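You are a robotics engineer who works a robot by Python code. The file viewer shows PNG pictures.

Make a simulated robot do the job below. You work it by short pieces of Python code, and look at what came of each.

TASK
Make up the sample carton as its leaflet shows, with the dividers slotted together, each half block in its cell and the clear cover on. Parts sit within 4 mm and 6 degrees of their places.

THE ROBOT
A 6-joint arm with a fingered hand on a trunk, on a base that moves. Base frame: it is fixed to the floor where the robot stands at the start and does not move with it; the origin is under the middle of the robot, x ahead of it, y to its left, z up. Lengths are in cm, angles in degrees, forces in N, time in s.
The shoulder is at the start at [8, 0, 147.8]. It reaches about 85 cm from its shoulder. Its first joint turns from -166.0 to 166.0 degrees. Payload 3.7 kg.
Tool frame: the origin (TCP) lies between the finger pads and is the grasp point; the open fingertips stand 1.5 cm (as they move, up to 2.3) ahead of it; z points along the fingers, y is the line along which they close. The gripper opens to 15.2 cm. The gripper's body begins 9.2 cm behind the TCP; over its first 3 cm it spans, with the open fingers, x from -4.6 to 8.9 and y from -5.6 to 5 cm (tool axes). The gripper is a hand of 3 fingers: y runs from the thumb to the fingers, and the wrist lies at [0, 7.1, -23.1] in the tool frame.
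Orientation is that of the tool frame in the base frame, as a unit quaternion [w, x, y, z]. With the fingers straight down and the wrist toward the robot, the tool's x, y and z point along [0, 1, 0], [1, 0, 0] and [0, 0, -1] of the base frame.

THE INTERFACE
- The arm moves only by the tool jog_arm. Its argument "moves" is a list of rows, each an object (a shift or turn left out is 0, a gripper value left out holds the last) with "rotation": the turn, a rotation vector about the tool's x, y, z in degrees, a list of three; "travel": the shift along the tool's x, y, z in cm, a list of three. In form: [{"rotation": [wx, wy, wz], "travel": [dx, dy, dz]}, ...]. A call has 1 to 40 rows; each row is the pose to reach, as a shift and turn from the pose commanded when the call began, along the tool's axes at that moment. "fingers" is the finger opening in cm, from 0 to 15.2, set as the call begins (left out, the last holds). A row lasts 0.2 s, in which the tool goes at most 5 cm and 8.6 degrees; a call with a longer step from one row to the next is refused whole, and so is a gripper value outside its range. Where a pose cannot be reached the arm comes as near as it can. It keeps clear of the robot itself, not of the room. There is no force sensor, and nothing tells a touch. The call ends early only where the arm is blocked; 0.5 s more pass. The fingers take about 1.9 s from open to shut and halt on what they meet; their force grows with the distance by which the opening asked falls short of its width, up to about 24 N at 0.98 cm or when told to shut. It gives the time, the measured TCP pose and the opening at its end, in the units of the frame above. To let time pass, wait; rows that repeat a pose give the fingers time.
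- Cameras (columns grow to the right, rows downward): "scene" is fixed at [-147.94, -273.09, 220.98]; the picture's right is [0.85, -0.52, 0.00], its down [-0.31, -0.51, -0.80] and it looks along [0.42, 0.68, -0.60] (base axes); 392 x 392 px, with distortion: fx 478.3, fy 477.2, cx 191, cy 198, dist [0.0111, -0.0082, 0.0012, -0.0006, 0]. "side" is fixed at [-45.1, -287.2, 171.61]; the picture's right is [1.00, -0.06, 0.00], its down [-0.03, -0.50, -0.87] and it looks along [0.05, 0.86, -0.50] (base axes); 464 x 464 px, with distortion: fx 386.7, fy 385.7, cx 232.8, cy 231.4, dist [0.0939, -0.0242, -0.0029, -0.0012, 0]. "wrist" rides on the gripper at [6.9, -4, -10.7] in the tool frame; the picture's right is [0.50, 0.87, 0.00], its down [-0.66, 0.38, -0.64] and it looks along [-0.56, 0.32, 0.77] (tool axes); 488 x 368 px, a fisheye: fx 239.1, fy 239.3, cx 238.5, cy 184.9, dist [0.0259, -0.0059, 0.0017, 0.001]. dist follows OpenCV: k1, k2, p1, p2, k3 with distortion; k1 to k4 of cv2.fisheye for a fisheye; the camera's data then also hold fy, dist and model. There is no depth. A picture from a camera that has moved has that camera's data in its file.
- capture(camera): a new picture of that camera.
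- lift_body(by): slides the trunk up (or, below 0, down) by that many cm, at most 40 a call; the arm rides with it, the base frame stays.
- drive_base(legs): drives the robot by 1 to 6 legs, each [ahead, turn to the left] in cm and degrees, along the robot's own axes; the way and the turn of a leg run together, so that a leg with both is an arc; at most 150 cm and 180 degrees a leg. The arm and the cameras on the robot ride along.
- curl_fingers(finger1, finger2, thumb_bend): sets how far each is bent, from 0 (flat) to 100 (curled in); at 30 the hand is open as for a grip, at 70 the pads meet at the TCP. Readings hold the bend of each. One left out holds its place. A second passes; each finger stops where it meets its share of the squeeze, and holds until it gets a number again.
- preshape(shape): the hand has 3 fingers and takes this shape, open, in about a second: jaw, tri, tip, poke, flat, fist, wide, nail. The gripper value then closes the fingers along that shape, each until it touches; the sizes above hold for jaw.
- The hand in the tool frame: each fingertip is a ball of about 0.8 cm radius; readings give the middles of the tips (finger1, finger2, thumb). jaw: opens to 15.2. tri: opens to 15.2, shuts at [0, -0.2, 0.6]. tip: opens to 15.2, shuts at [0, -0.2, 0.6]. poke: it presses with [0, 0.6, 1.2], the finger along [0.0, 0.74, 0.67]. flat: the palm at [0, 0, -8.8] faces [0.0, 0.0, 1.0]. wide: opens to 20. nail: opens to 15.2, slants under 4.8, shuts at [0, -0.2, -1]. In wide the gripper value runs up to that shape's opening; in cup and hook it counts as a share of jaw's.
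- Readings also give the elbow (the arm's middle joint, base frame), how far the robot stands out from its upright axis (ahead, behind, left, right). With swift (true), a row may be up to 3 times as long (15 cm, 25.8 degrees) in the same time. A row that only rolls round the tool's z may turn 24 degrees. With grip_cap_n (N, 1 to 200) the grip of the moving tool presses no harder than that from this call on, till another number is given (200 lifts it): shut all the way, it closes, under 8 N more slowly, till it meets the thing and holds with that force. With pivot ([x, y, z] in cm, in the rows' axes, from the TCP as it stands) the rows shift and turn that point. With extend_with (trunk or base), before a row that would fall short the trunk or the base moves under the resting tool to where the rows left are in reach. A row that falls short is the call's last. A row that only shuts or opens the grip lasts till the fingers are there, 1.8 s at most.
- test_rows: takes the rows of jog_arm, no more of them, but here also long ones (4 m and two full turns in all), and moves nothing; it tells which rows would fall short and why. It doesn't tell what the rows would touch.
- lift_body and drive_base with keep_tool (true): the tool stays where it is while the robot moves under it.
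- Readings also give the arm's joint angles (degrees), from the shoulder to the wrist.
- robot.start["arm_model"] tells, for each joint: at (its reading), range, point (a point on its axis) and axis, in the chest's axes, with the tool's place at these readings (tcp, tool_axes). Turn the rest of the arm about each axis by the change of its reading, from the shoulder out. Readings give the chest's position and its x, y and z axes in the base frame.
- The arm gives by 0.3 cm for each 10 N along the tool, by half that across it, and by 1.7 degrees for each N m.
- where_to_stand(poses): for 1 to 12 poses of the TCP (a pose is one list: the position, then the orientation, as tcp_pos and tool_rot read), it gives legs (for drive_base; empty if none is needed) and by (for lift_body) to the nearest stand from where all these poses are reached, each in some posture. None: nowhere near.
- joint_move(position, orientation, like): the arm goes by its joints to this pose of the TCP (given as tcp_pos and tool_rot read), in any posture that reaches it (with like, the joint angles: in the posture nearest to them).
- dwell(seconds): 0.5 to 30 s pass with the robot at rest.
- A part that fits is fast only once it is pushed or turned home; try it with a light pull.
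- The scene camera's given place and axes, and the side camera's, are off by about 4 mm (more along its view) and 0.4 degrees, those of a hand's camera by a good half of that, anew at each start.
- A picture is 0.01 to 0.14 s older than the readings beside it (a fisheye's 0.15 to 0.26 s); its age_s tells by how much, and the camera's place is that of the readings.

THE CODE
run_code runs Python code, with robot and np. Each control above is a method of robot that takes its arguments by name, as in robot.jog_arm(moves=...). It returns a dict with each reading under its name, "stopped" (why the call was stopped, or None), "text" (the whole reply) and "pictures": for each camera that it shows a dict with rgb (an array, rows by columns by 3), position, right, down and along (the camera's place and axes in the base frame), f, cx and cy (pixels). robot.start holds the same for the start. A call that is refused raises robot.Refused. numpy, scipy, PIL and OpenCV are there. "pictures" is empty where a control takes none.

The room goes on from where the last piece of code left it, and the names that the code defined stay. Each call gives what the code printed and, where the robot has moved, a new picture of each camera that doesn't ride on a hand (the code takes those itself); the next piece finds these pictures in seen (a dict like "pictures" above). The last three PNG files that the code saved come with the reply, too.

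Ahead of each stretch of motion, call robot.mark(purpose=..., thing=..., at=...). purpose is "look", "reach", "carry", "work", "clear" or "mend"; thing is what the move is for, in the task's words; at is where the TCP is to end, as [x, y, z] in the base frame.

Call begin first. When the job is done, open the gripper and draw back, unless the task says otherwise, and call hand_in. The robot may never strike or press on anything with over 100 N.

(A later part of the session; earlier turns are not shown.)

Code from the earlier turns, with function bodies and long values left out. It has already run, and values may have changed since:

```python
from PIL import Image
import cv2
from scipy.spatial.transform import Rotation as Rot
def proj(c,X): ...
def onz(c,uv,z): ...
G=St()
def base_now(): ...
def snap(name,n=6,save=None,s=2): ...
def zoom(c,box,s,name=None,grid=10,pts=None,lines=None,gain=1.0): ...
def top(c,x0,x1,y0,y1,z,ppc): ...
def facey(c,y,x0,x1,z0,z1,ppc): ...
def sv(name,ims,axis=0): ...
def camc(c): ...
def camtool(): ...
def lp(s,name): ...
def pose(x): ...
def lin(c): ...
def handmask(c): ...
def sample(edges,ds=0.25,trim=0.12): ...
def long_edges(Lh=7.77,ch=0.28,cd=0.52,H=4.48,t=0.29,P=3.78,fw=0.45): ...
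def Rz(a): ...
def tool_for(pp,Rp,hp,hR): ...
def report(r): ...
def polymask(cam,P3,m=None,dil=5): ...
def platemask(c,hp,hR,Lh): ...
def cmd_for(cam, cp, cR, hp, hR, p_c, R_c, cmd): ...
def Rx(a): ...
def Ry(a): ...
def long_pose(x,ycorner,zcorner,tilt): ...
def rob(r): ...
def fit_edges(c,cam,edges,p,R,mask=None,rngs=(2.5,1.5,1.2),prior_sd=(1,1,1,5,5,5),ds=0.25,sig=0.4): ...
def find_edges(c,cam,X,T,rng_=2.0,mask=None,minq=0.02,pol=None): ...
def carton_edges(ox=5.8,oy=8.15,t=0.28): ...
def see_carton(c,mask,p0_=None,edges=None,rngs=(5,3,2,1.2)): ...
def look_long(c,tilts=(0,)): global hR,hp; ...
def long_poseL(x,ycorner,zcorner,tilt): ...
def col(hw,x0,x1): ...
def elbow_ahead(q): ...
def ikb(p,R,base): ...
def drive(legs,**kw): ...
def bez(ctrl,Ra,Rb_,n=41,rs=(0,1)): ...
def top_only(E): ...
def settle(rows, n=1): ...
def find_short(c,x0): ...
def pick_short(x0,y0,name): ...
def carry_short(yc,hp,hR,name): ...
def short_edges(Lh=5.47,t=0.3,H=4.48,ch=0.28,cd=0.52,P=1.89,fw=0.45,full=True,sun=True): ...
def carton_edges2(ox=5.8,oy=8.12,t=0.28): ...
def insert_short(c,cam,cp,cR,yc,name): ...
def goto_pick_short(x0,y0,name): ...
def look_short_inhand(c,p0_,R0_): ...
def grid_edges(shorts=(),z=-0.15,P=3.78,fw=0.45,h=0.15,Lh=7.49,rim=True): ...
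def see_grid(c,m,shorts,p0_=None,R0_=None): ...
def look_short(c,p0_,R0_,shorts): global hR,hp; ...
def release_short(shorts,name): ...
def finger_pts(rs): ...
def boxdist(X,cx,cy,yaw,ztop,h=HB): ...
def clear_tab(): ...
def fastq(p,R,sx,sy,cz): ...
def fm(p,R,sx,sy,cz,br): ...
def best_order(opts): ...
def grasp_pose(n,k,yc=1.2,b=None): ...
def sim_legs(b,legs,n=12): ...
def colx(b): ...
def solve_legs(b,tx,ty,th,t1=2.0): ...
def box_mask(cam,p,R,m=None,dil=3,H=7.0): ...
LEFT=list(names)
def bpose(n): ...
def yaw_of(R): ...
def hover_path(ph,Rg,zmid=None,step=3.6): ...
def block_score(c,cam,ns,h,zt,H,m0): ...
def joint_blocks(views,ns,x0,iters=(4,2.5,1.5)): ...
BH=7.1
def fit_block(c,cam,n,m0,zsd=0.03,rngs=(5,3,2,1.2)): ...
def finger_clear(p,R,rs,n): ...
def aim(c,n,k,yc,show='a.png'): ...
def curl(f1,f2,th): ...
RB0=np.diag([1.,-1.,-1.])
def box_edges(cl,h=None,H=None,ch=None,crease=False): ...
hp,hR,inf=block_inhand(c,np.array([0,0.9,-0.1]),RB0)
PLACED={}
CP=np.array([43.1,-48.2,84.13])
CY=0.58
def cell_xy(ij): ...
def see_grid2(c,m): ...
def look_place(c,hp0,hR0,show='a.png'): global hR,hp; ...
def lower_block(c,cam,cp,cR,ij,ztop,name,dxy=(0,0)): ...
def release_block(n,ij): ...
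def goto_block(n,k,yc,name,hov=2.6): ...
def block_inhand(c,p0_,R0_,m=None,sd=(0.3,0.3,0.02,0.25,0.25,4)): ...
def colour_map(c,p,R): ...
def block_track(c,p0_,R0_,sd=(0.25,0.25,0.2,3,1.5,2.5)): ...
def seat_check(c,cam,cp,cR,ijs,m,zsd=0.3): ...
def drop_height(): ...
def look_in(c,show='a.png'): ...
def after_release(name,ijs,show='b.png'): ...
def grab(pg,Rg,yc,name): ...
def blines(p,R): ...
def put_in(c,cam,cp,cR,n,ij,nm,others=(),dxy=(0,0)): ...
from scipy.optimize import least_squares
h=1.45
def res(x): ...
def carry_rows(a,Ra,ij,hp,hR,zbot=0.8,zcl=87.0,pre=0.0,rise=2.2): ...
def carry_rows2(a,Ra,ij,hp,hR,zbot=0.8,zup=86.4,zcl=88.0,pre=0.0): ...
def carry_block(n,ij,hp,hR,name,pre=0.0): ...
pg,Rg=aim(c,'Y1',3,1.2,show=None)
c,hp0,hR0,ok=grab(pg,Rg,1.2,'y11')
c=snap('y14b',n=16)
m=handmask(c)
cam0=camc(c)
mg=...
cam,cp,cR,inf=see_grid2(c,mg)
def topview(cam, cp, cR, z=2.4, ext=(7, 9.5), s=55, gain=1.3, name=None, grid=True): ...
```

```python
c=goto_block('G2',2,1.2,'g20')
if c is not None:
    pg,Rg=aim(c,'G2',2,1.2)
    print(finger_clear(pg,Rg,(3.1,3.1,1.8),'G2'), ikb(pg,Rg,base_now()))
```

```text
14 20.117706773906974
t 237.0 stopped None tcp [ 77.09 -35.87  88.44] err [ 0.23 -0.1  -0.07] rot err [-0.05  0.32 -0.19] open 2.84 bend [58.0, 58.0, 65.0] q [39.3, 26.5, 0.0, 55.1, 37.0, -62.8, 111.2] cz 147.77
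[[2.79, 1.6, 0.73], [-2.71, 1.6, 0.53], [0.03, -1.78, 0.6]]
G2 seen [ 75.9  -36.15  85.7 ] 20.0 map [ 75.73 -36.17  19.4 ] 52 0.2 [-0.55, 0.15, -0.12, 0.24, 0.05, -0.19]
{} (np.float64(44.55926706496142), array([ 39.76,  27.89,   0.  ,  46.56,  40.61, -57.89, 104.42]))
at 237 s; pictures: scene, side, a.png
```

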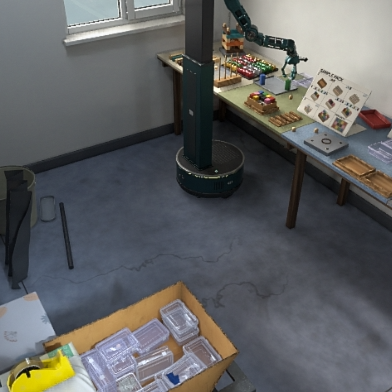

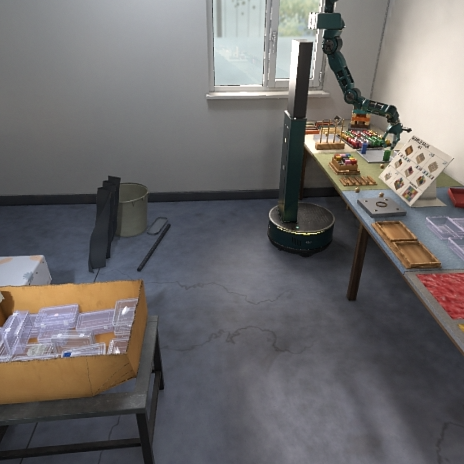

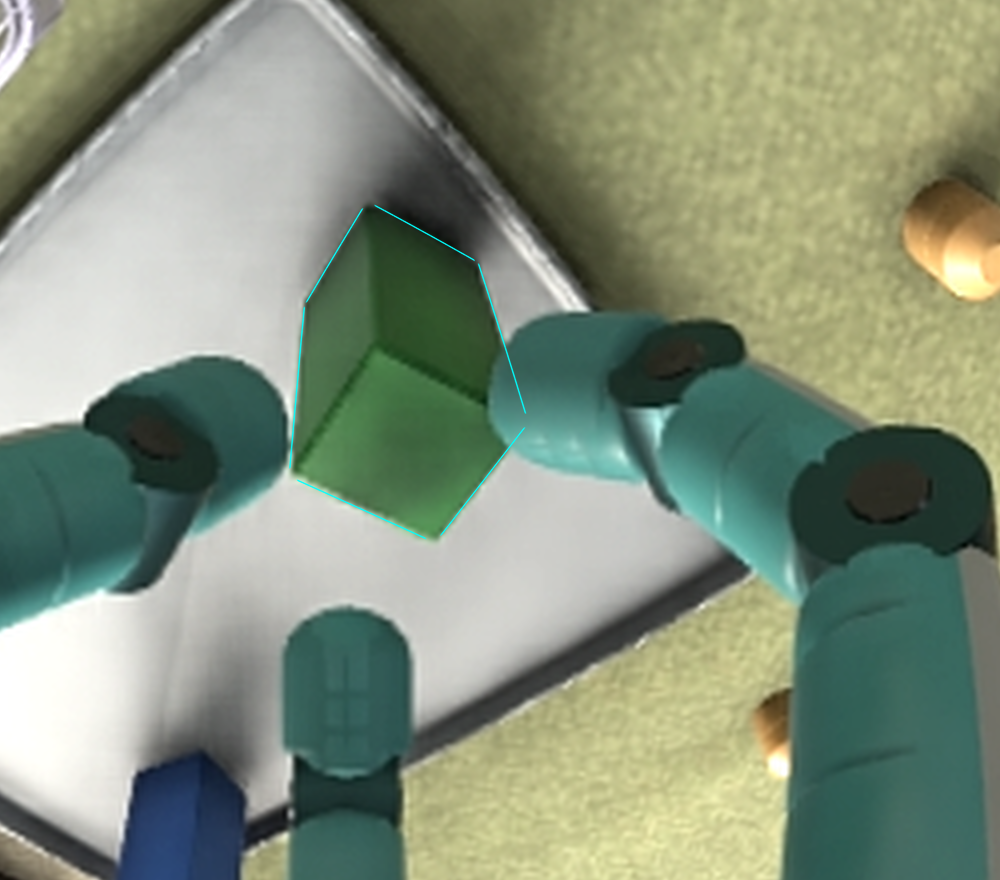

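```python
c,hp0,hR0,ok=grab(pg,Rg,1.2,'g21')
if ok:
    c2=carry_block('G2',(2,2),hp0,RB0,'g22')
    if c2 is not None:
        c=c2; cam,cp,cR=look_place(c,hp0,hR0)
```

```text
t 238.3 stopped None tcp [ 76.79 -35.76  85.76] err [ 0.03 -0.06 -0.07] rot err [ 0.01 -0.28  0.07] open 2.84 bend [58.0, 58.0, 65.0] q [39.7, 28.3, 0.0, 45.5, 41.0, -57.3, 103.8] cz 147.77
t 239.5 stopped None tcp [ 76.79 -35.76  85.81] err [ 0.03 -0.06 -0.02] rot err [ 0.01 -0.28 -0.03] open 1.7 bend [60.0, 60.0, 69.0] q [39.7, 28.3, 0.0, 45.6, 41.0, -57.4, 103.8] cz 147.78
[[2.18, 1.34, 1.1], [-2.2, 1.29, 1.02], [-0.03, -1.08, 0.58]]
in hand [-0.09  1.35  0.12] [-0.09  0.15  0.46] 50 0.19 [0.44, 0.01, -0.27, 0.18, -0.14, -0.76, 0.42, 0.0]
pinch width 4.38 ok True
20 13.391873686565319
t 243.9 stopped None tcp [ 40.69 -50.26  92.21] err [-0.   -0.05  0.06] rot err [-0.24  0.24  0.23] open 1.66 bend [60.0, 59.0, 69.0] q [94.9, 15.6, 0.0, 80.7, 40.1, -97.4, 90.8] cz 147.77
[[2.1, 1.18, 1.08], [-2.37, 1.29, 1.01], [-0.03, -1.08, 0.58]]
  by colour [-0.07  1.31  0.18] [-0.72 -0.93  0.85] 28 [0.0, 0.04, -0.14, -1.5, -0.71, -0.72]
in hand [-0.06  1.3   0.12] [-0.09 -0.26 -0.34] 41 0.19 [-0.1, 0.02, -0.1, 0.08, -0.14, -0.33, 0.02, -0.39]
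grid [ 43.2  -48.3   84.25] [ 0.04  0.02 -0.28] 99 0.26
bottom [-3.88 -1.84  0.74] top [-3.85 -1.85  7.84] [0.06 0.27 1.4 ] tcp [-2.55 -1.88  7.95]
at 244 s; pictures: scene, side, b.png, a.png
```

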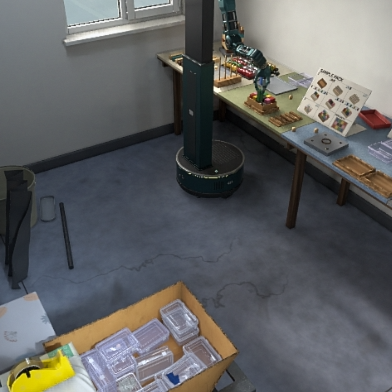

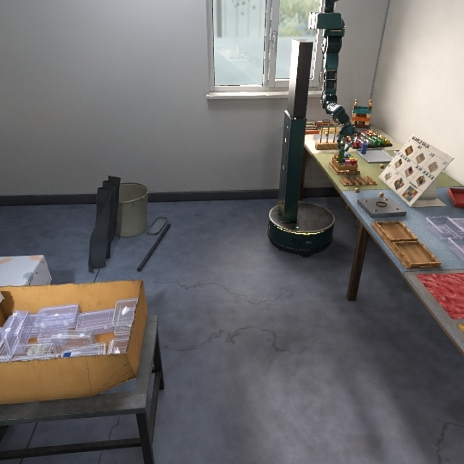

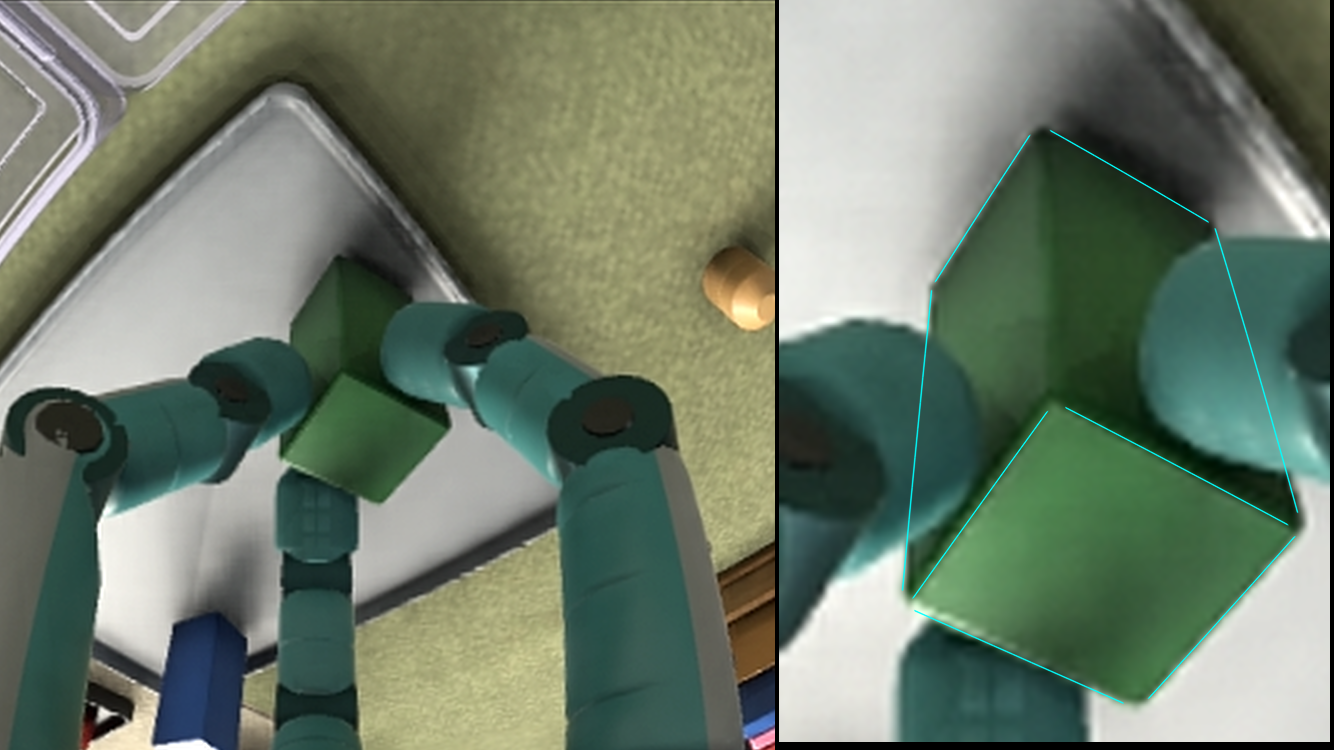

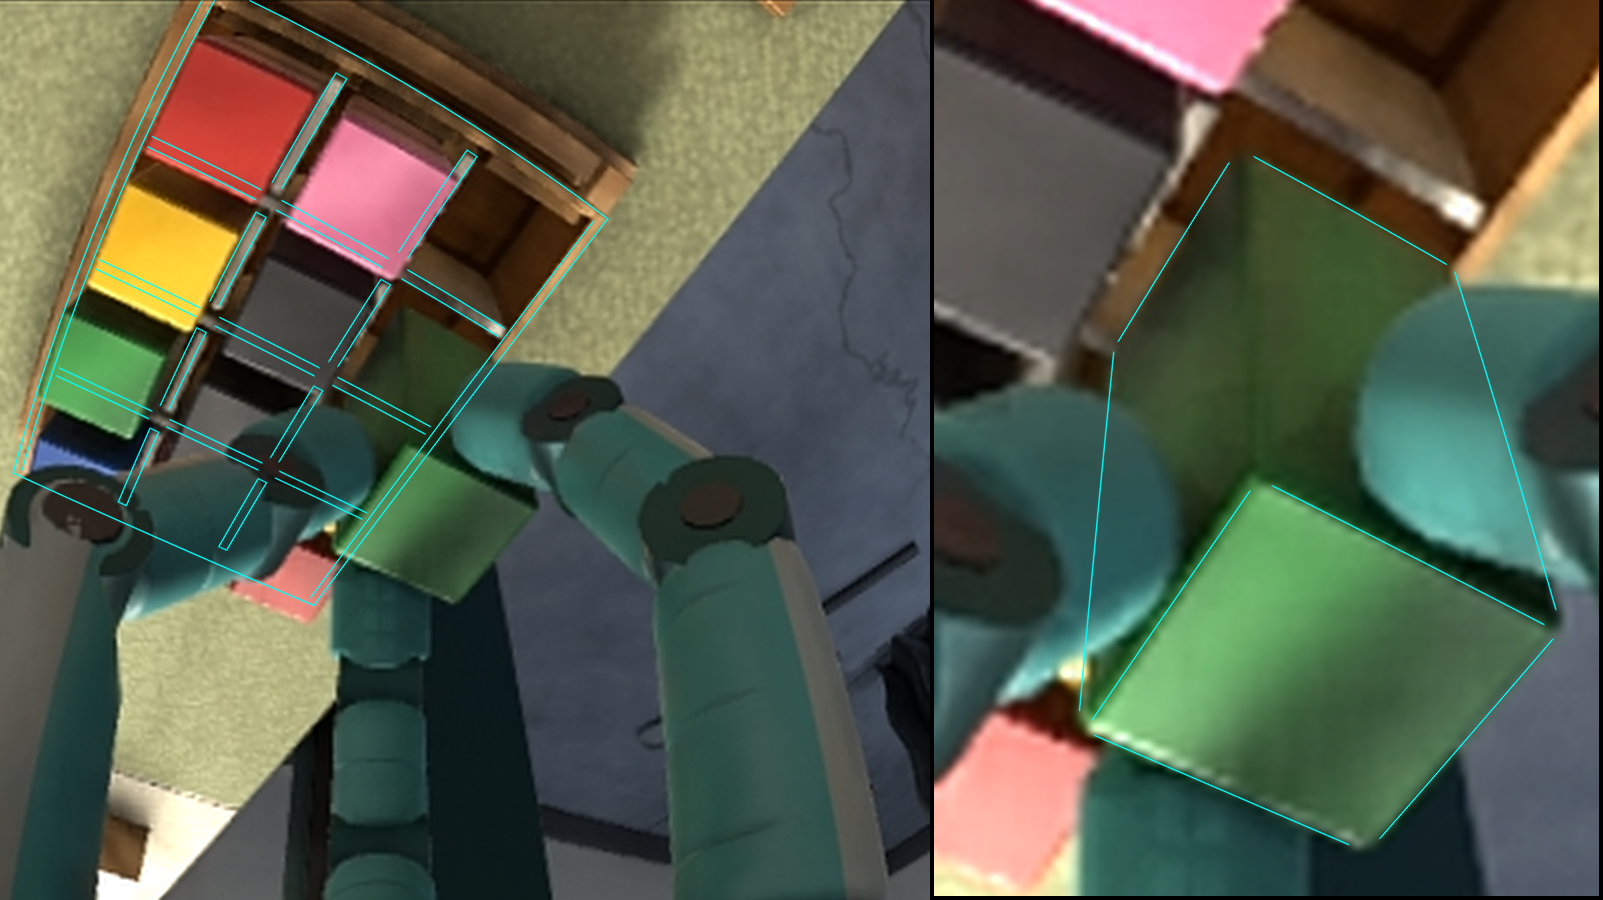

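```python
def see_grid2(c,m):
    cam=camc(c); best=None; E=grid_edges((3.78,0,-3.78),rim=False)+carton_edges(oy=8.12)[:6]
    for off in ([0,0,0],[0.15,0.15,0],[-0.15,0.15,0],[0.15,-0.15,0],[-0.15,-0.15,0],[-0.1,0,-0.1],[-0.1,-0.1,0.05]):
        p,R,inf=fit_edges(c,cam,E,CP+off,Rz(CY),m,rngs=(2.5,1.5,1.2),prior_sd=(0.3,0.3,0.1,0.08,0.08,0.12))
        v=[min(abs(v),0.6) for v in inf['per'] if v is not None]; s_=np.mean(v)-0.002*inf['n']
        if best is None or s_<best[0]: best=(s_,p,R,inf)
    print('grid',best[1],np.degrees(Rot.from_matrix(best[2]).as_rotvec()),best[3]['n'],round(best[3]['mad'],2),[v for v in best[3]['per'] if v is not None])
    return (cam,)+best[1:]
cam,cp,cR=look_place(c,hp0,hR0)
```

```text
by colour [-0.07  1.31  0.18] [-0.72 -0.93  0.85] 28 [0.0, 0.04, -0.14, -1.5, -0.71, -0.72]
in hand [-0.06  1.3   0.12] [-0.09 -0.26 -0.34] 41 0.19 [-0.1, 0.02, -0.1, 0.08, -0.14, -0.33, 0.02, -0.39]
grid [ 43.08 -48.19  84.15] [0.   0.   0.63] 82 0.11 [0.12, 0.37, 0.03, -0.11, 0.02, -0.12, 0.06, -0.07, -0.02]
bottom [-3.78 -1.89  0.83] top [-3.75 -1.9   7.93] [0.1  0.29 0.49] tcp [-2.45 -1.96  8.05]
at 244 s; pictures: a.png
```

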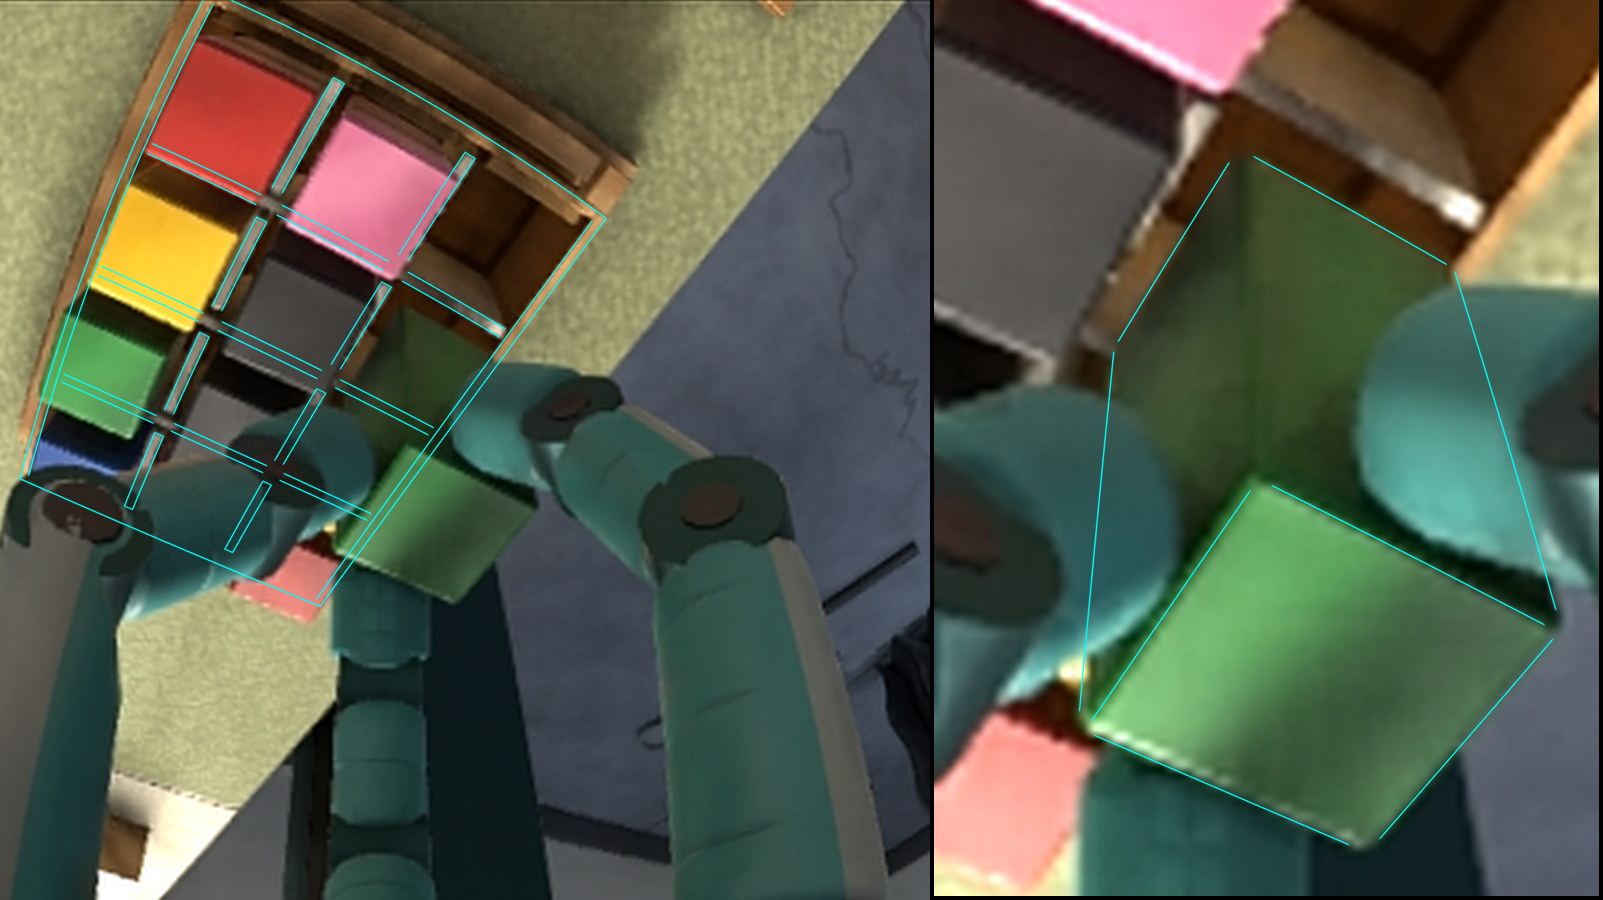

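```python
c,good=put_in(c,cam,cp,cR,'G2',(2,2),'g2',[(1,3)])
c=G.pics['g24']; m=handmask(c); cam0=camc(c); mg=m
for ij in PLACED: mg=box_mask(cam0,CP+Rz(CY)@np.r_[cell_xy(ij),2.45],Rz(CY),mg,9,H=2.8)
cam,cp,cR,inf=see_grid2(c,mg); topview(cam,cp,cR,s=60,name='t.png');
```

```text
5 18.45422123650721
t 245.6 stopped None tcp [ 40.75 -50.22  88.68] err [ 0.09 -0.01  0.12] rot err [ 0.02  0.05 -0.09] open 1.66 bend [60.0, 59.0, 69.0] q [94.9, 16.4, 0.0, 71.5, 40.1, -90.6, 85.9] cz 147.77
[[2.1, 1.18, 1.08], [-2.37, 1.29, 1.01], [-0.03, -1.08, 0.58]]
grid [ 43.08 -48.19  84.27] [-0.01  0.01  0.54] 62 0.1 [-0.1, -0.04, -1.23, 0.08, 0.06, -0.2, -0.02, 0.06, -0.04]
in hand [-0.1   1.19  0.13] [-0.12 -0.24  0.65] 0.11
top [-3.51 -1.84  4.23] [ 0.19 -0.07 -1.19] tcp [-2.32 -1.95  4.36]
zt 4.33 good True
t 246.8 stopped None tcp [ 40.77 -50.19  88.63] err [0.11 0.02 0.07] rot err [ 0.1   0.13 -0.09] open 2.98 bend [56.0, 55.0, 65.0] q [94.9, 16.3, 0.0, 71.4, 40.1, -90.5, 85.9] cz 147.77
[[2.78, 1.61, 0.94], [-3.04, 1.71, 0.87], [-0.01, -1.83, 0.62]]
grid [ 43.05 -48.2   84.28] [-0.01  0.    0.58] 59 0.12 [-0.33, 0.09, 0.86, 0.26, 0.07, 0.11, -0.01, -0.0, 0.02, -0.1]
  (2, 2) G2 off [0.2  0.07] z 2.48 yaw -2.9 12 0.12
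  (1, 3) P2 off [-0.12  0.09] z 2.2 yaw 1.4 62 0.21
grid [ 43.05 -48.2   84.28] [-0.01  0.    0.58] 59 0.12 [-0.33, 0.09, 0.86, 0.26, 0.07, 0.11, -0.01, -0.0, 0.02, -0.1]
at 247 s; pictures: scene, side, a.png, b.png, t.png
```

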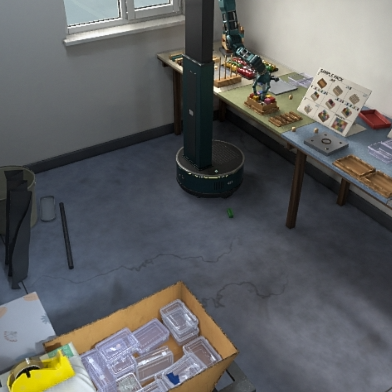

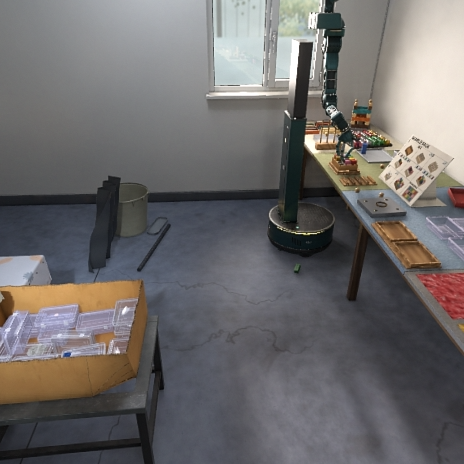

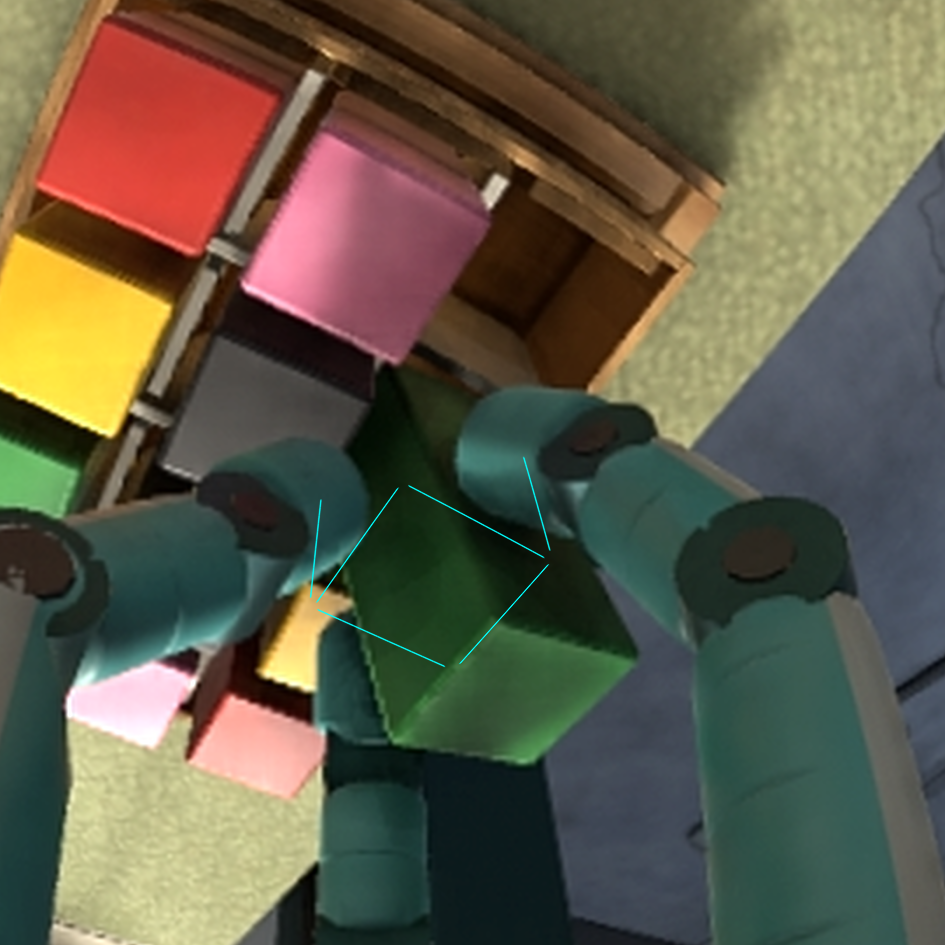

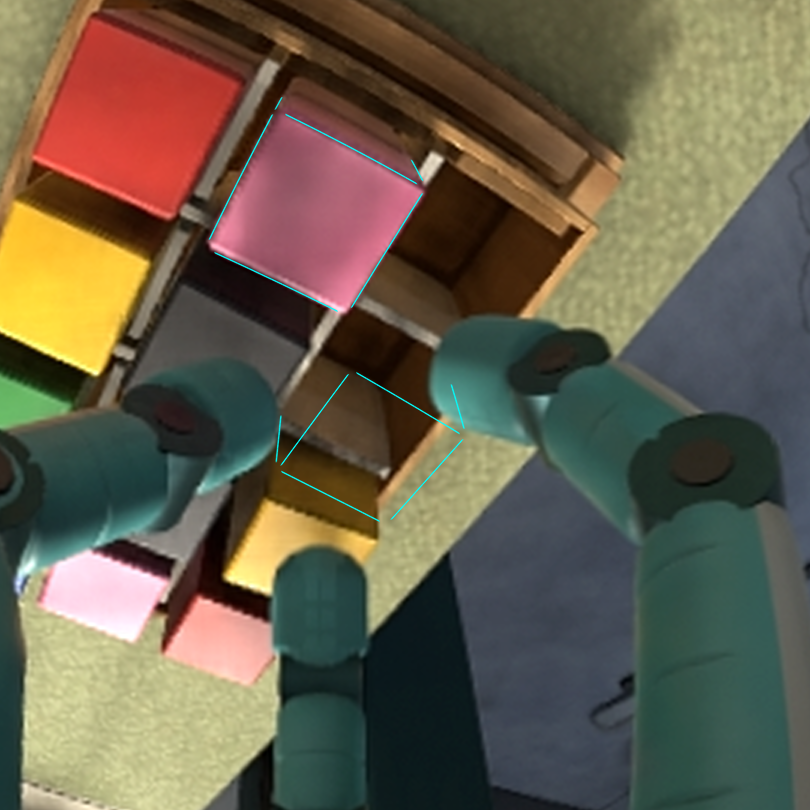

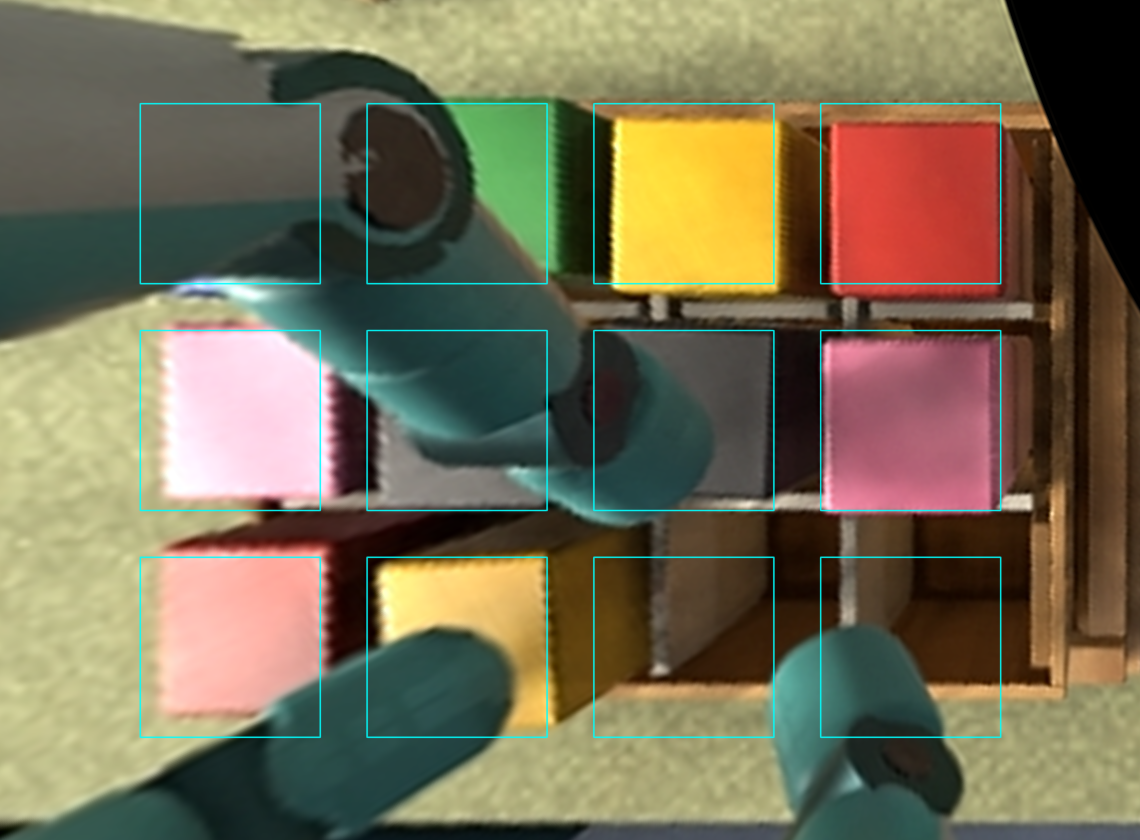

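```python
del PLACED[(2,2)]
def avg(camname,n=10):
    ps=[robot.capture(camera=camname)['pictures'][camname] for _ in range(n)]
    o=dict(ps[0]); o['rgb']=np.mean([p['rgb'].astype(float) for p in ps],0).round().astype(np.uint8); return o
sc=avg('scene'); sd=avg('side')
print({k:v for k,v in sc.items() if k!='rgb'})
i1=zoom(sc,(200,183,260,243),13,gain=1.8); i2=zoom(sd,(267,238,327,298),13,gain=1.8)
sv('a.png',[i1,i2],1)
print({k:v for k,v in G.last.items() if k not in('pictures','text')})
print(robot.start['text'])
```

```text
{'position': array([-147.94, -273.09,  220.98]), 'right': array([ 0.85, -0.52,  0.  ]), 'down': array([-0.31, -0.51, -0.8 ]), 'along': array([ 0.42,  0.68, -0.6 ]), 'f': 478.3, 'cx': 191.0, 'cy': 198.0, 'fy': 477.2, 'dist': array([ 0.01, -0.01,  0.  , -0.  ,  0.  ]), 'model': 'radial', 'age_s': 0.089}
{'stopped': None, 't': 246.8, 'tcp_pos': [40.77, -50.19, 88.63], 'tool_rot': [-0.001, 0.707, -0.707, 0.001], 'opening': 2.98, 'shape': 'fingers', 'bend': [56.0, 55.0, 65.0], 'fingertips': [[2.78, 1.61, 0.94], [-3.04, 1.71, 0.87], [-0.01, -1.83, 0.62]], 'joint angles': [94.9, 16.3, 0.0, 71.4, 40.1, -90.5, 85.9], 'elbow': [35.04, -24.2, 115.8], 'trunk travel left (down, up)': [-83.9, 0.1], 'robot x, y, heading': [27.83, -11.53, 1.4], 'stands out': [26.8, 26.8, 30.4, 48.7], 'chest position': [28.0, -11.56, 147.77], 'chest axes': [[0.9997, 0.0259, 0.0], [-0.0259, 0.9997, 0.0001], [0.0, -0.0001, 1.0]]}
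t: 0.0
tcp_pos: [18.46, -46.45, 102.51]
tool_rot: [0.001, 0.707, 0.707, 0.001]
opening: 15.2
shape: jaw
bend: [30.0, 30.0, 30.0]
fingertips: [[7.29, 4.12, 0.53], [-7.27, 4.21, 0.65], [0.02, -8.44, 0.63]]
joint angles: [69.3, 37.1, 0.0, 66.8, -41.1, -113.9, -83.2]
elbow: [16.35, -21.92, 122.92]
trunk travel left (down, up): [-83.9, 0.1]
robot x, y, heading: [-0.32, -0.2, -0.0]
stands out: [31.0, 26.8, 30.4, 55.0]
chest position: [0.09, 0.1, 147.79]
chest axes: [[1.0, 0.0, 0.0], [0.0, 1.0, 0.0002], [0.0, -0.0002, 1.0]]
at 247 s; pictures: a.png
```

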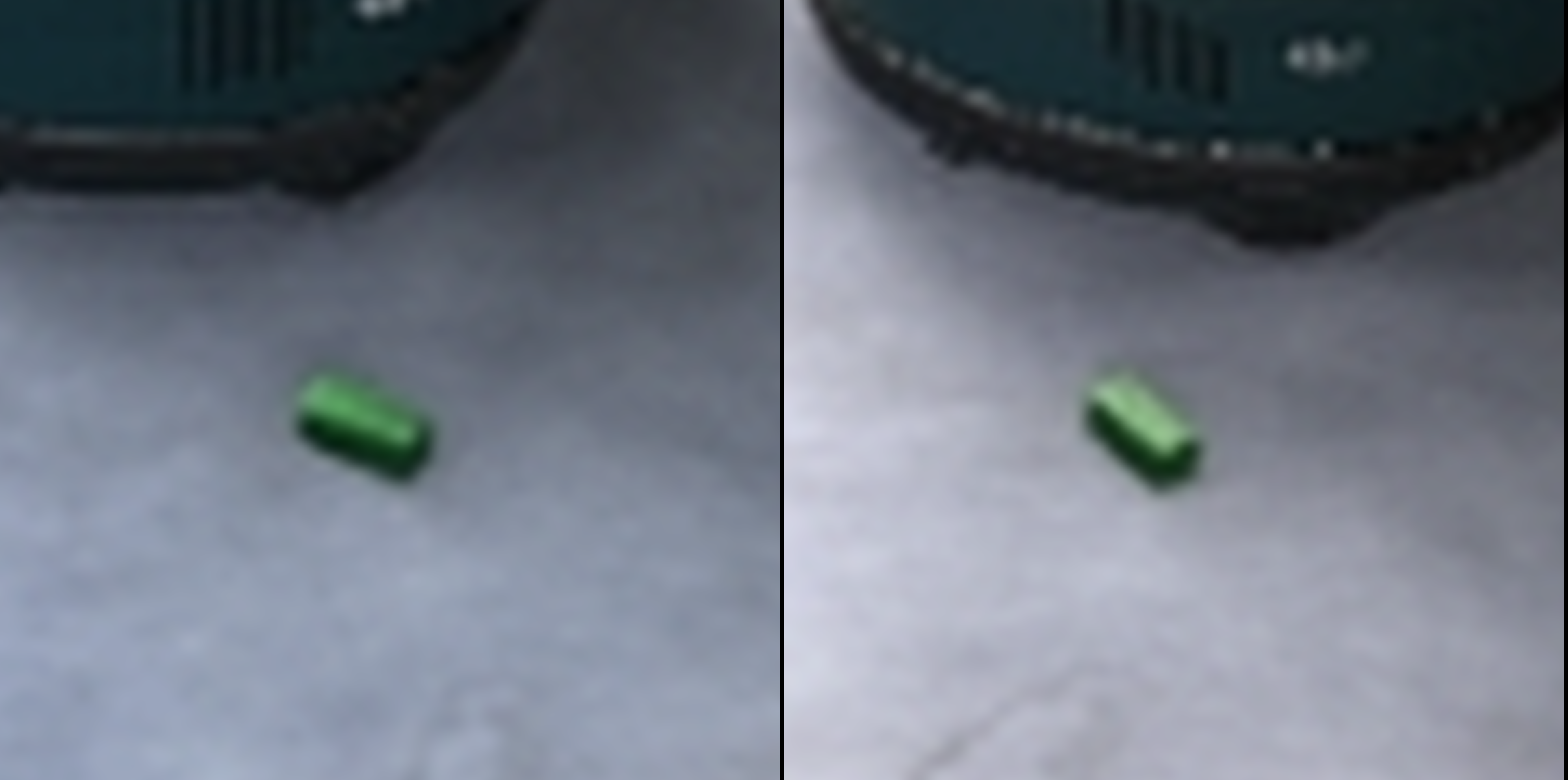

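```python
for cc,box,pts in ((sc,(200,183),[(320,392),(412,432),(365,430)]),(sd,(267,238),[(1108-784,388),(1180-784,445),(1143-784,432)])):
    uv=(np.array(pts)+0.5)/13-0.5+box
    print([np.round(onz(cc,u,z),1) for u,z in zip(uv,(3,3,1.5))])
print(robot.start['arm_model'])
```

```text
[array([[ 16.6, -51. ,   3. ]]), array([[ 19. , -56.7,   3. ]]), array([[ 18. , -53.7,   1.5]])]
[array([[ 13.6, -53.5,   3. ]]), array([[ 16.6, -59.2,   3. ]]), array([[ 15.3, -55.8,   1.5]])]
{'at': [69.31, 37.11, 0.0, 66.81, -41.1, -113.88, -83.2], 'range': [[-164.0, 164.0], [-66.0, 124.0], [0.0, 0.0], [2.0, 147.0], [-164.0, 164.0], [-115.0, 55.0], [-172.0, 172.0]], 'point': [[8.0, 0.03, 9.83], [8.0, 0.02, 0.01], [10.18, -5.76, -8.16], [16.27, -21.86, -25.09], [19.44, -30.25, -26.48], [25.54, -46.41, -22.2], [21.04, -46.41, -27.56]], 'axis': [[0.0, -0.0002, -1.0], [-0.9355, -0.3534, 0.0001], [0.0, 0.0, 0.0], [-0.9355, -0.3534, 0.0001], [0.343, -0.908, 0.2407], [-0.7608, -0.1182, 0.6381], [-0.6426, 0.0001, -0.7662]], 'slides': [False, False, False, False, False, False, False], 'tcp': [18.47, -46.41, -45.26], 'tool_axes': [[0.0001, 1.0, 0.0], [1.0, -0.0001, 0.0002], [0.0002, 0.0, -1.0]]}
at 247 s; pictures: none, as the robot has not moved
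```

```python
c3=G.pics['g23']; ct=camtool(); ct['rgb']=c3['rgb']
uvz=np.array([(500,622),(637,655),(533,765),(392,742),(383,366)],float)
uv=(uvz+0.5)/3.5-0.5+[130,10]
T=np.array([(h,-h,0),(h,h,0),(-h,h,0),(-h,-h,0),(h,-h,7.05)])
s=least_squares(res,[0,2.5,-2,15,0,0]); print(s.x,np.round(s.fun,1))
p0_=s.x[:3]; R0_=Rot.from_rotvec(np.radians(s.x[3:])).as_matrix()@RB0
cam3,cp3,cR3=look_place(c3,p0_,R0_,show='b.png')
Pp=cam3['p']+cam3['Rt']@hp; PR=cam3['Rt']@hR
for sx in (1,-1):
    for sy in (1,-1): print(np.round(cR3.T@(Pp+PR@[1.5*sx,1.5*sy,-BH]-cp3),2))
c2=G.pics['g22']; cam2,cp2,cR2=look_place(c2,hp0,hR0,show=None)
def rimview(cam,cp,cR,z,x0,x1,y0,y1,s=110,gain=1.8):
    xs=np.arange(x1,x0,-1/s); ys=np.arange(y1,y0,-1/s)
    X,Y=np.meshgrid(xs,ys,indexing='ij'); P=cp+np.stack([X,Y,np.full_like(X,z)],-1).reshape(-1,3)@cR.T
    uv=proj(cam,P).reshape(X.shape+(2,)).astype(np.float32)
    im=cv2.remap(np.clip(cam['rgb']*gain,0,255).astype(np.uint8),uv[...,0],uv[...,1],cv2.INTER_LANCZOS4)
    for x in (-2.035,-1.745,-5.52): cv2.line(im,(0,int((x1-x)*s)),(im.shape[1],int((x1-x)*s)),(0,255,255),1)
    for y in (-0.145,0.145,-3.635,-3.925,-7.415,3.635): cv2.line(im,(int((y1-y)*s),0),(int((y1-y)*s),im.shape[0]),(0,255,255),1)
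    return im
c4=G.pics['g24']; m=handmask(c4); mg=m
for ij in PLACED: mg=box_mask(camc(c4),CP+Rz(CY)@np.r_[cell_xy(ij),2.45],Rz(CY),mg,9,H=2.8)
cam4,cp4,cR4,inf=see_grid2(c4,mg)
sv('a.png',[rimview(cam2,cp2,cR2,-0.1,-6.5,-1,-8.5,1),rimview(cam4,cp4,cR4,-0.1,-6.5,-1,-8.5,1)],0)
```

```text
[-0.19  2.79 -1.68 14.28 -0.94 -0.93] [-0.3 -0.6  0.2  0.4 -0.5 -0.5  0.5  0.7  0.1 -0.1]
  by colour [-0.12  2.57 -1.89] [ 9.53 -0.01 -2.14] 28 [-0.33, 0.07, -0.17, 1.33, 0.79, -1.56]
in hand [-0.06  2.53 -1.96] [10.47  0.34 -1.89] 42 0.26 [0.15, 0.29, -0.12, 0.07, 0.11, 0.43, 0.88, -0.1]
grid [ 43.08 -48.19  84.28] [-0.01  0.01  0.54] 62 0.1 [-0.09, -0.04, -1.24, 0.09, 0.07, -0.19, -0.02, 0.07, -0.05]
bottom [-3.55 -1.9  -0.67] top [-4.86 -1.86  6.31] [ -0.45 -10.66   1.36] tcp [-2.32 -1.95  4.36]
[-2.04 -3.36 -0.37]
[-4.99 -3.44 -0.93]
[-2.11 -0.36 -0.4 ]
[-5.06 -0.44 -0.96]
  by colour [-0.07  1.31  0.18] [-0.72 -0.93  0.85] 28 [0.0, 0.04, -0.14, -1.5, -0.71, -0.72]
in hand [-0.06  1.3   0.12] [-0.09 -0.26 -0.34] 41 0.19 [-0.1, 0.02, -0.1, 0.08, -0.14, -0.33, 0.02, -0.39]
grid [ 43.08 -48.19  84.15] [0.   0.   0.63] 82 0.11 [0.12, 0.37, 0.03, -0.11, 0.02, -0.12, 0.06, -0.07, -0.02]
bottom [-3.78 -1.89  0.83] top [-3.75 -1.9   7.93] [0.1  0.29 0.49] tcp [-2.45 -1.96  8.05]
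grid [ 43.05 -48.2   84.27] [-0.02  0.    0.57] 88 0.1 [-0.34, 0.13, 0.86, 0.27, -0.25, 0.07, -0.02, 0.06, -0.06, 0.02, -0.02, -0.09]
at 247 s; pictures: b.png, a.png
```

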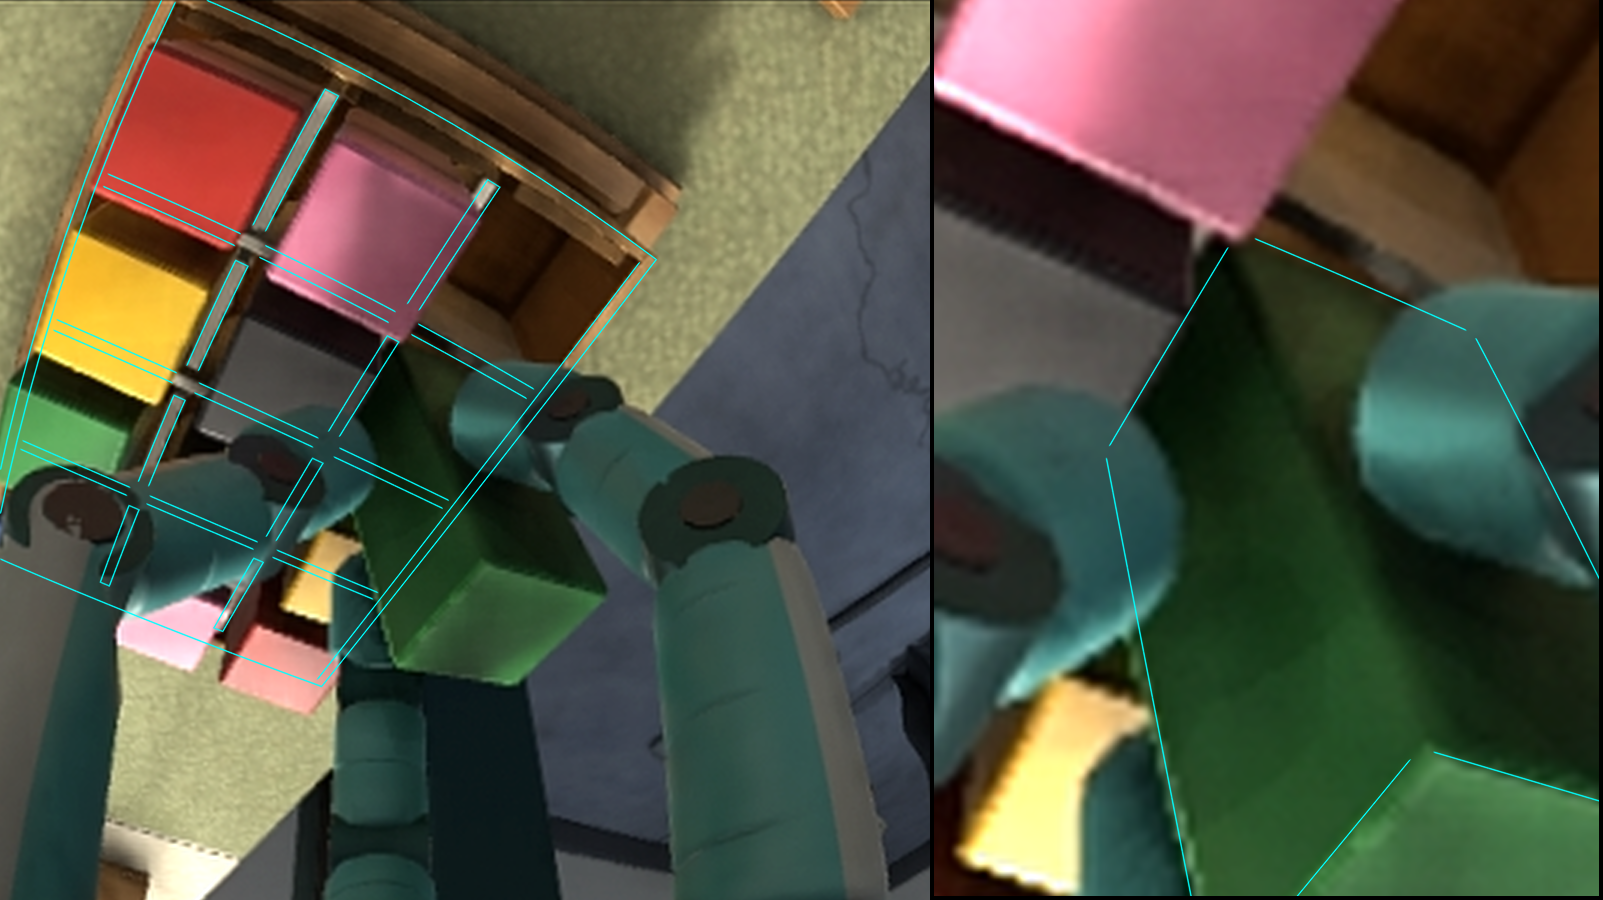

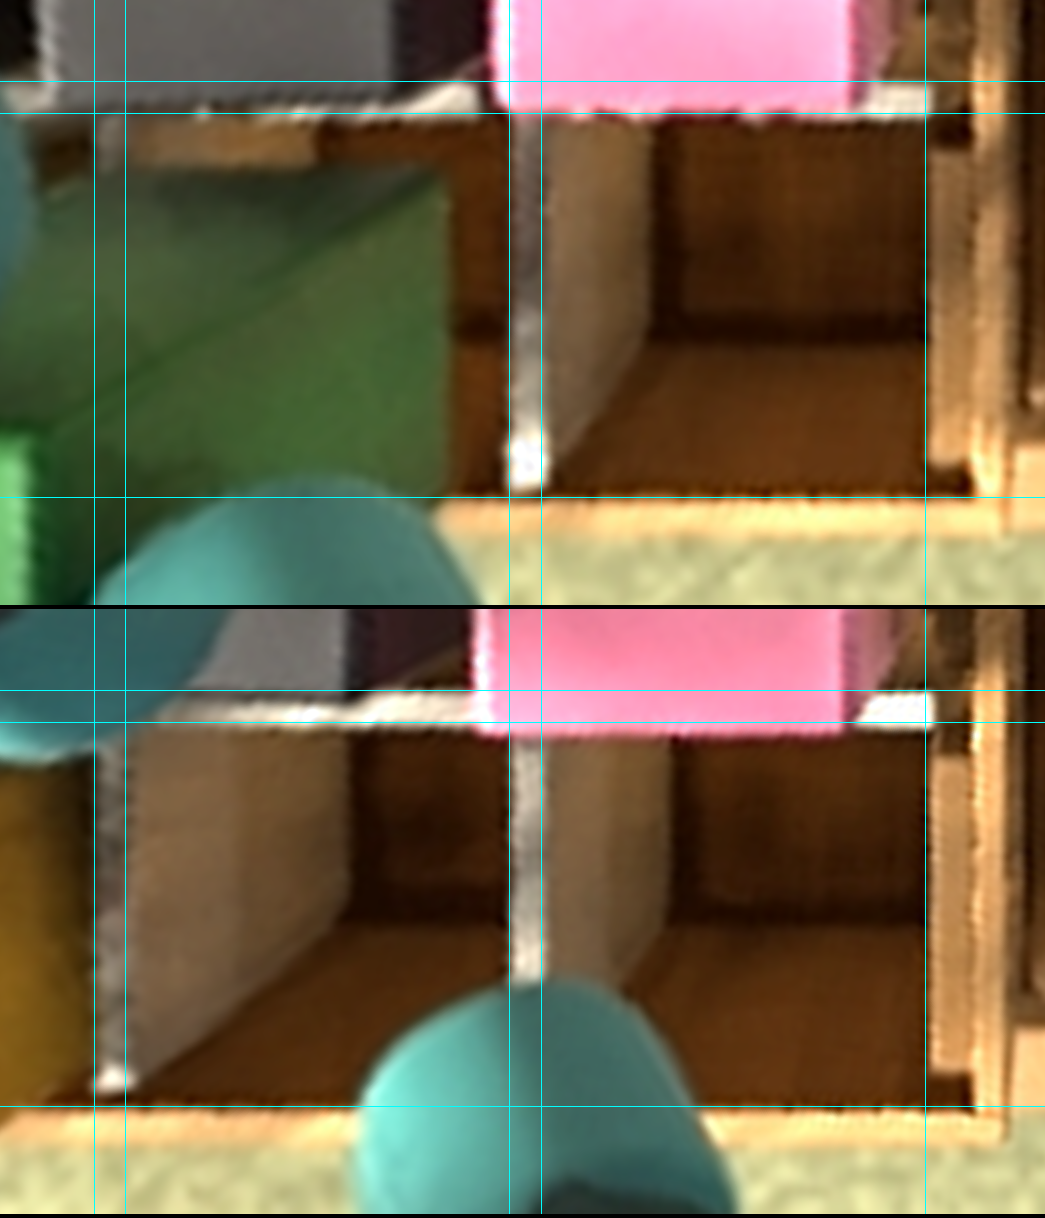

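```python
LEFT[:]=['B1']
c=goto_block('B1',3,1.2,'b10')
if c is not None:
    pg,Rg=aim(c,'B1',3,1.2)
    print(ikb(pg,Rg,base_now()))
```

```text
16 12.920978624539828
t 250.8 stopped None tcp [ 66.38 -18.11  88.55] err [0.03 0.   0.04] rot err [-0.01 -0.11  0.14] open 2.78 bend [58.0, 58.0, 65.0] q [26.9, 3.5, 0.0, 88.8, 39.6, -99.6, 81.9] cz 147.77
[[2.71, 1.62, 0.61], [-2.77, 1.61, 0.73], [-0.01, -1.83, 0.62]]
B1 seen [ 66.19 -19.32  85.69] -14.0 map [ 66.08 -19.28 -13.  ] 52 0.14 [0.07, -0.1, 0.34, -0.3, 0.07, -0.08]
(np.float64(20.240267666457797), array([ 27.08,   4.22,   0.  ,  82.36,  39.22, -94.76,  78.98]))
at 251 s; pictures: scene, side, a.png
```

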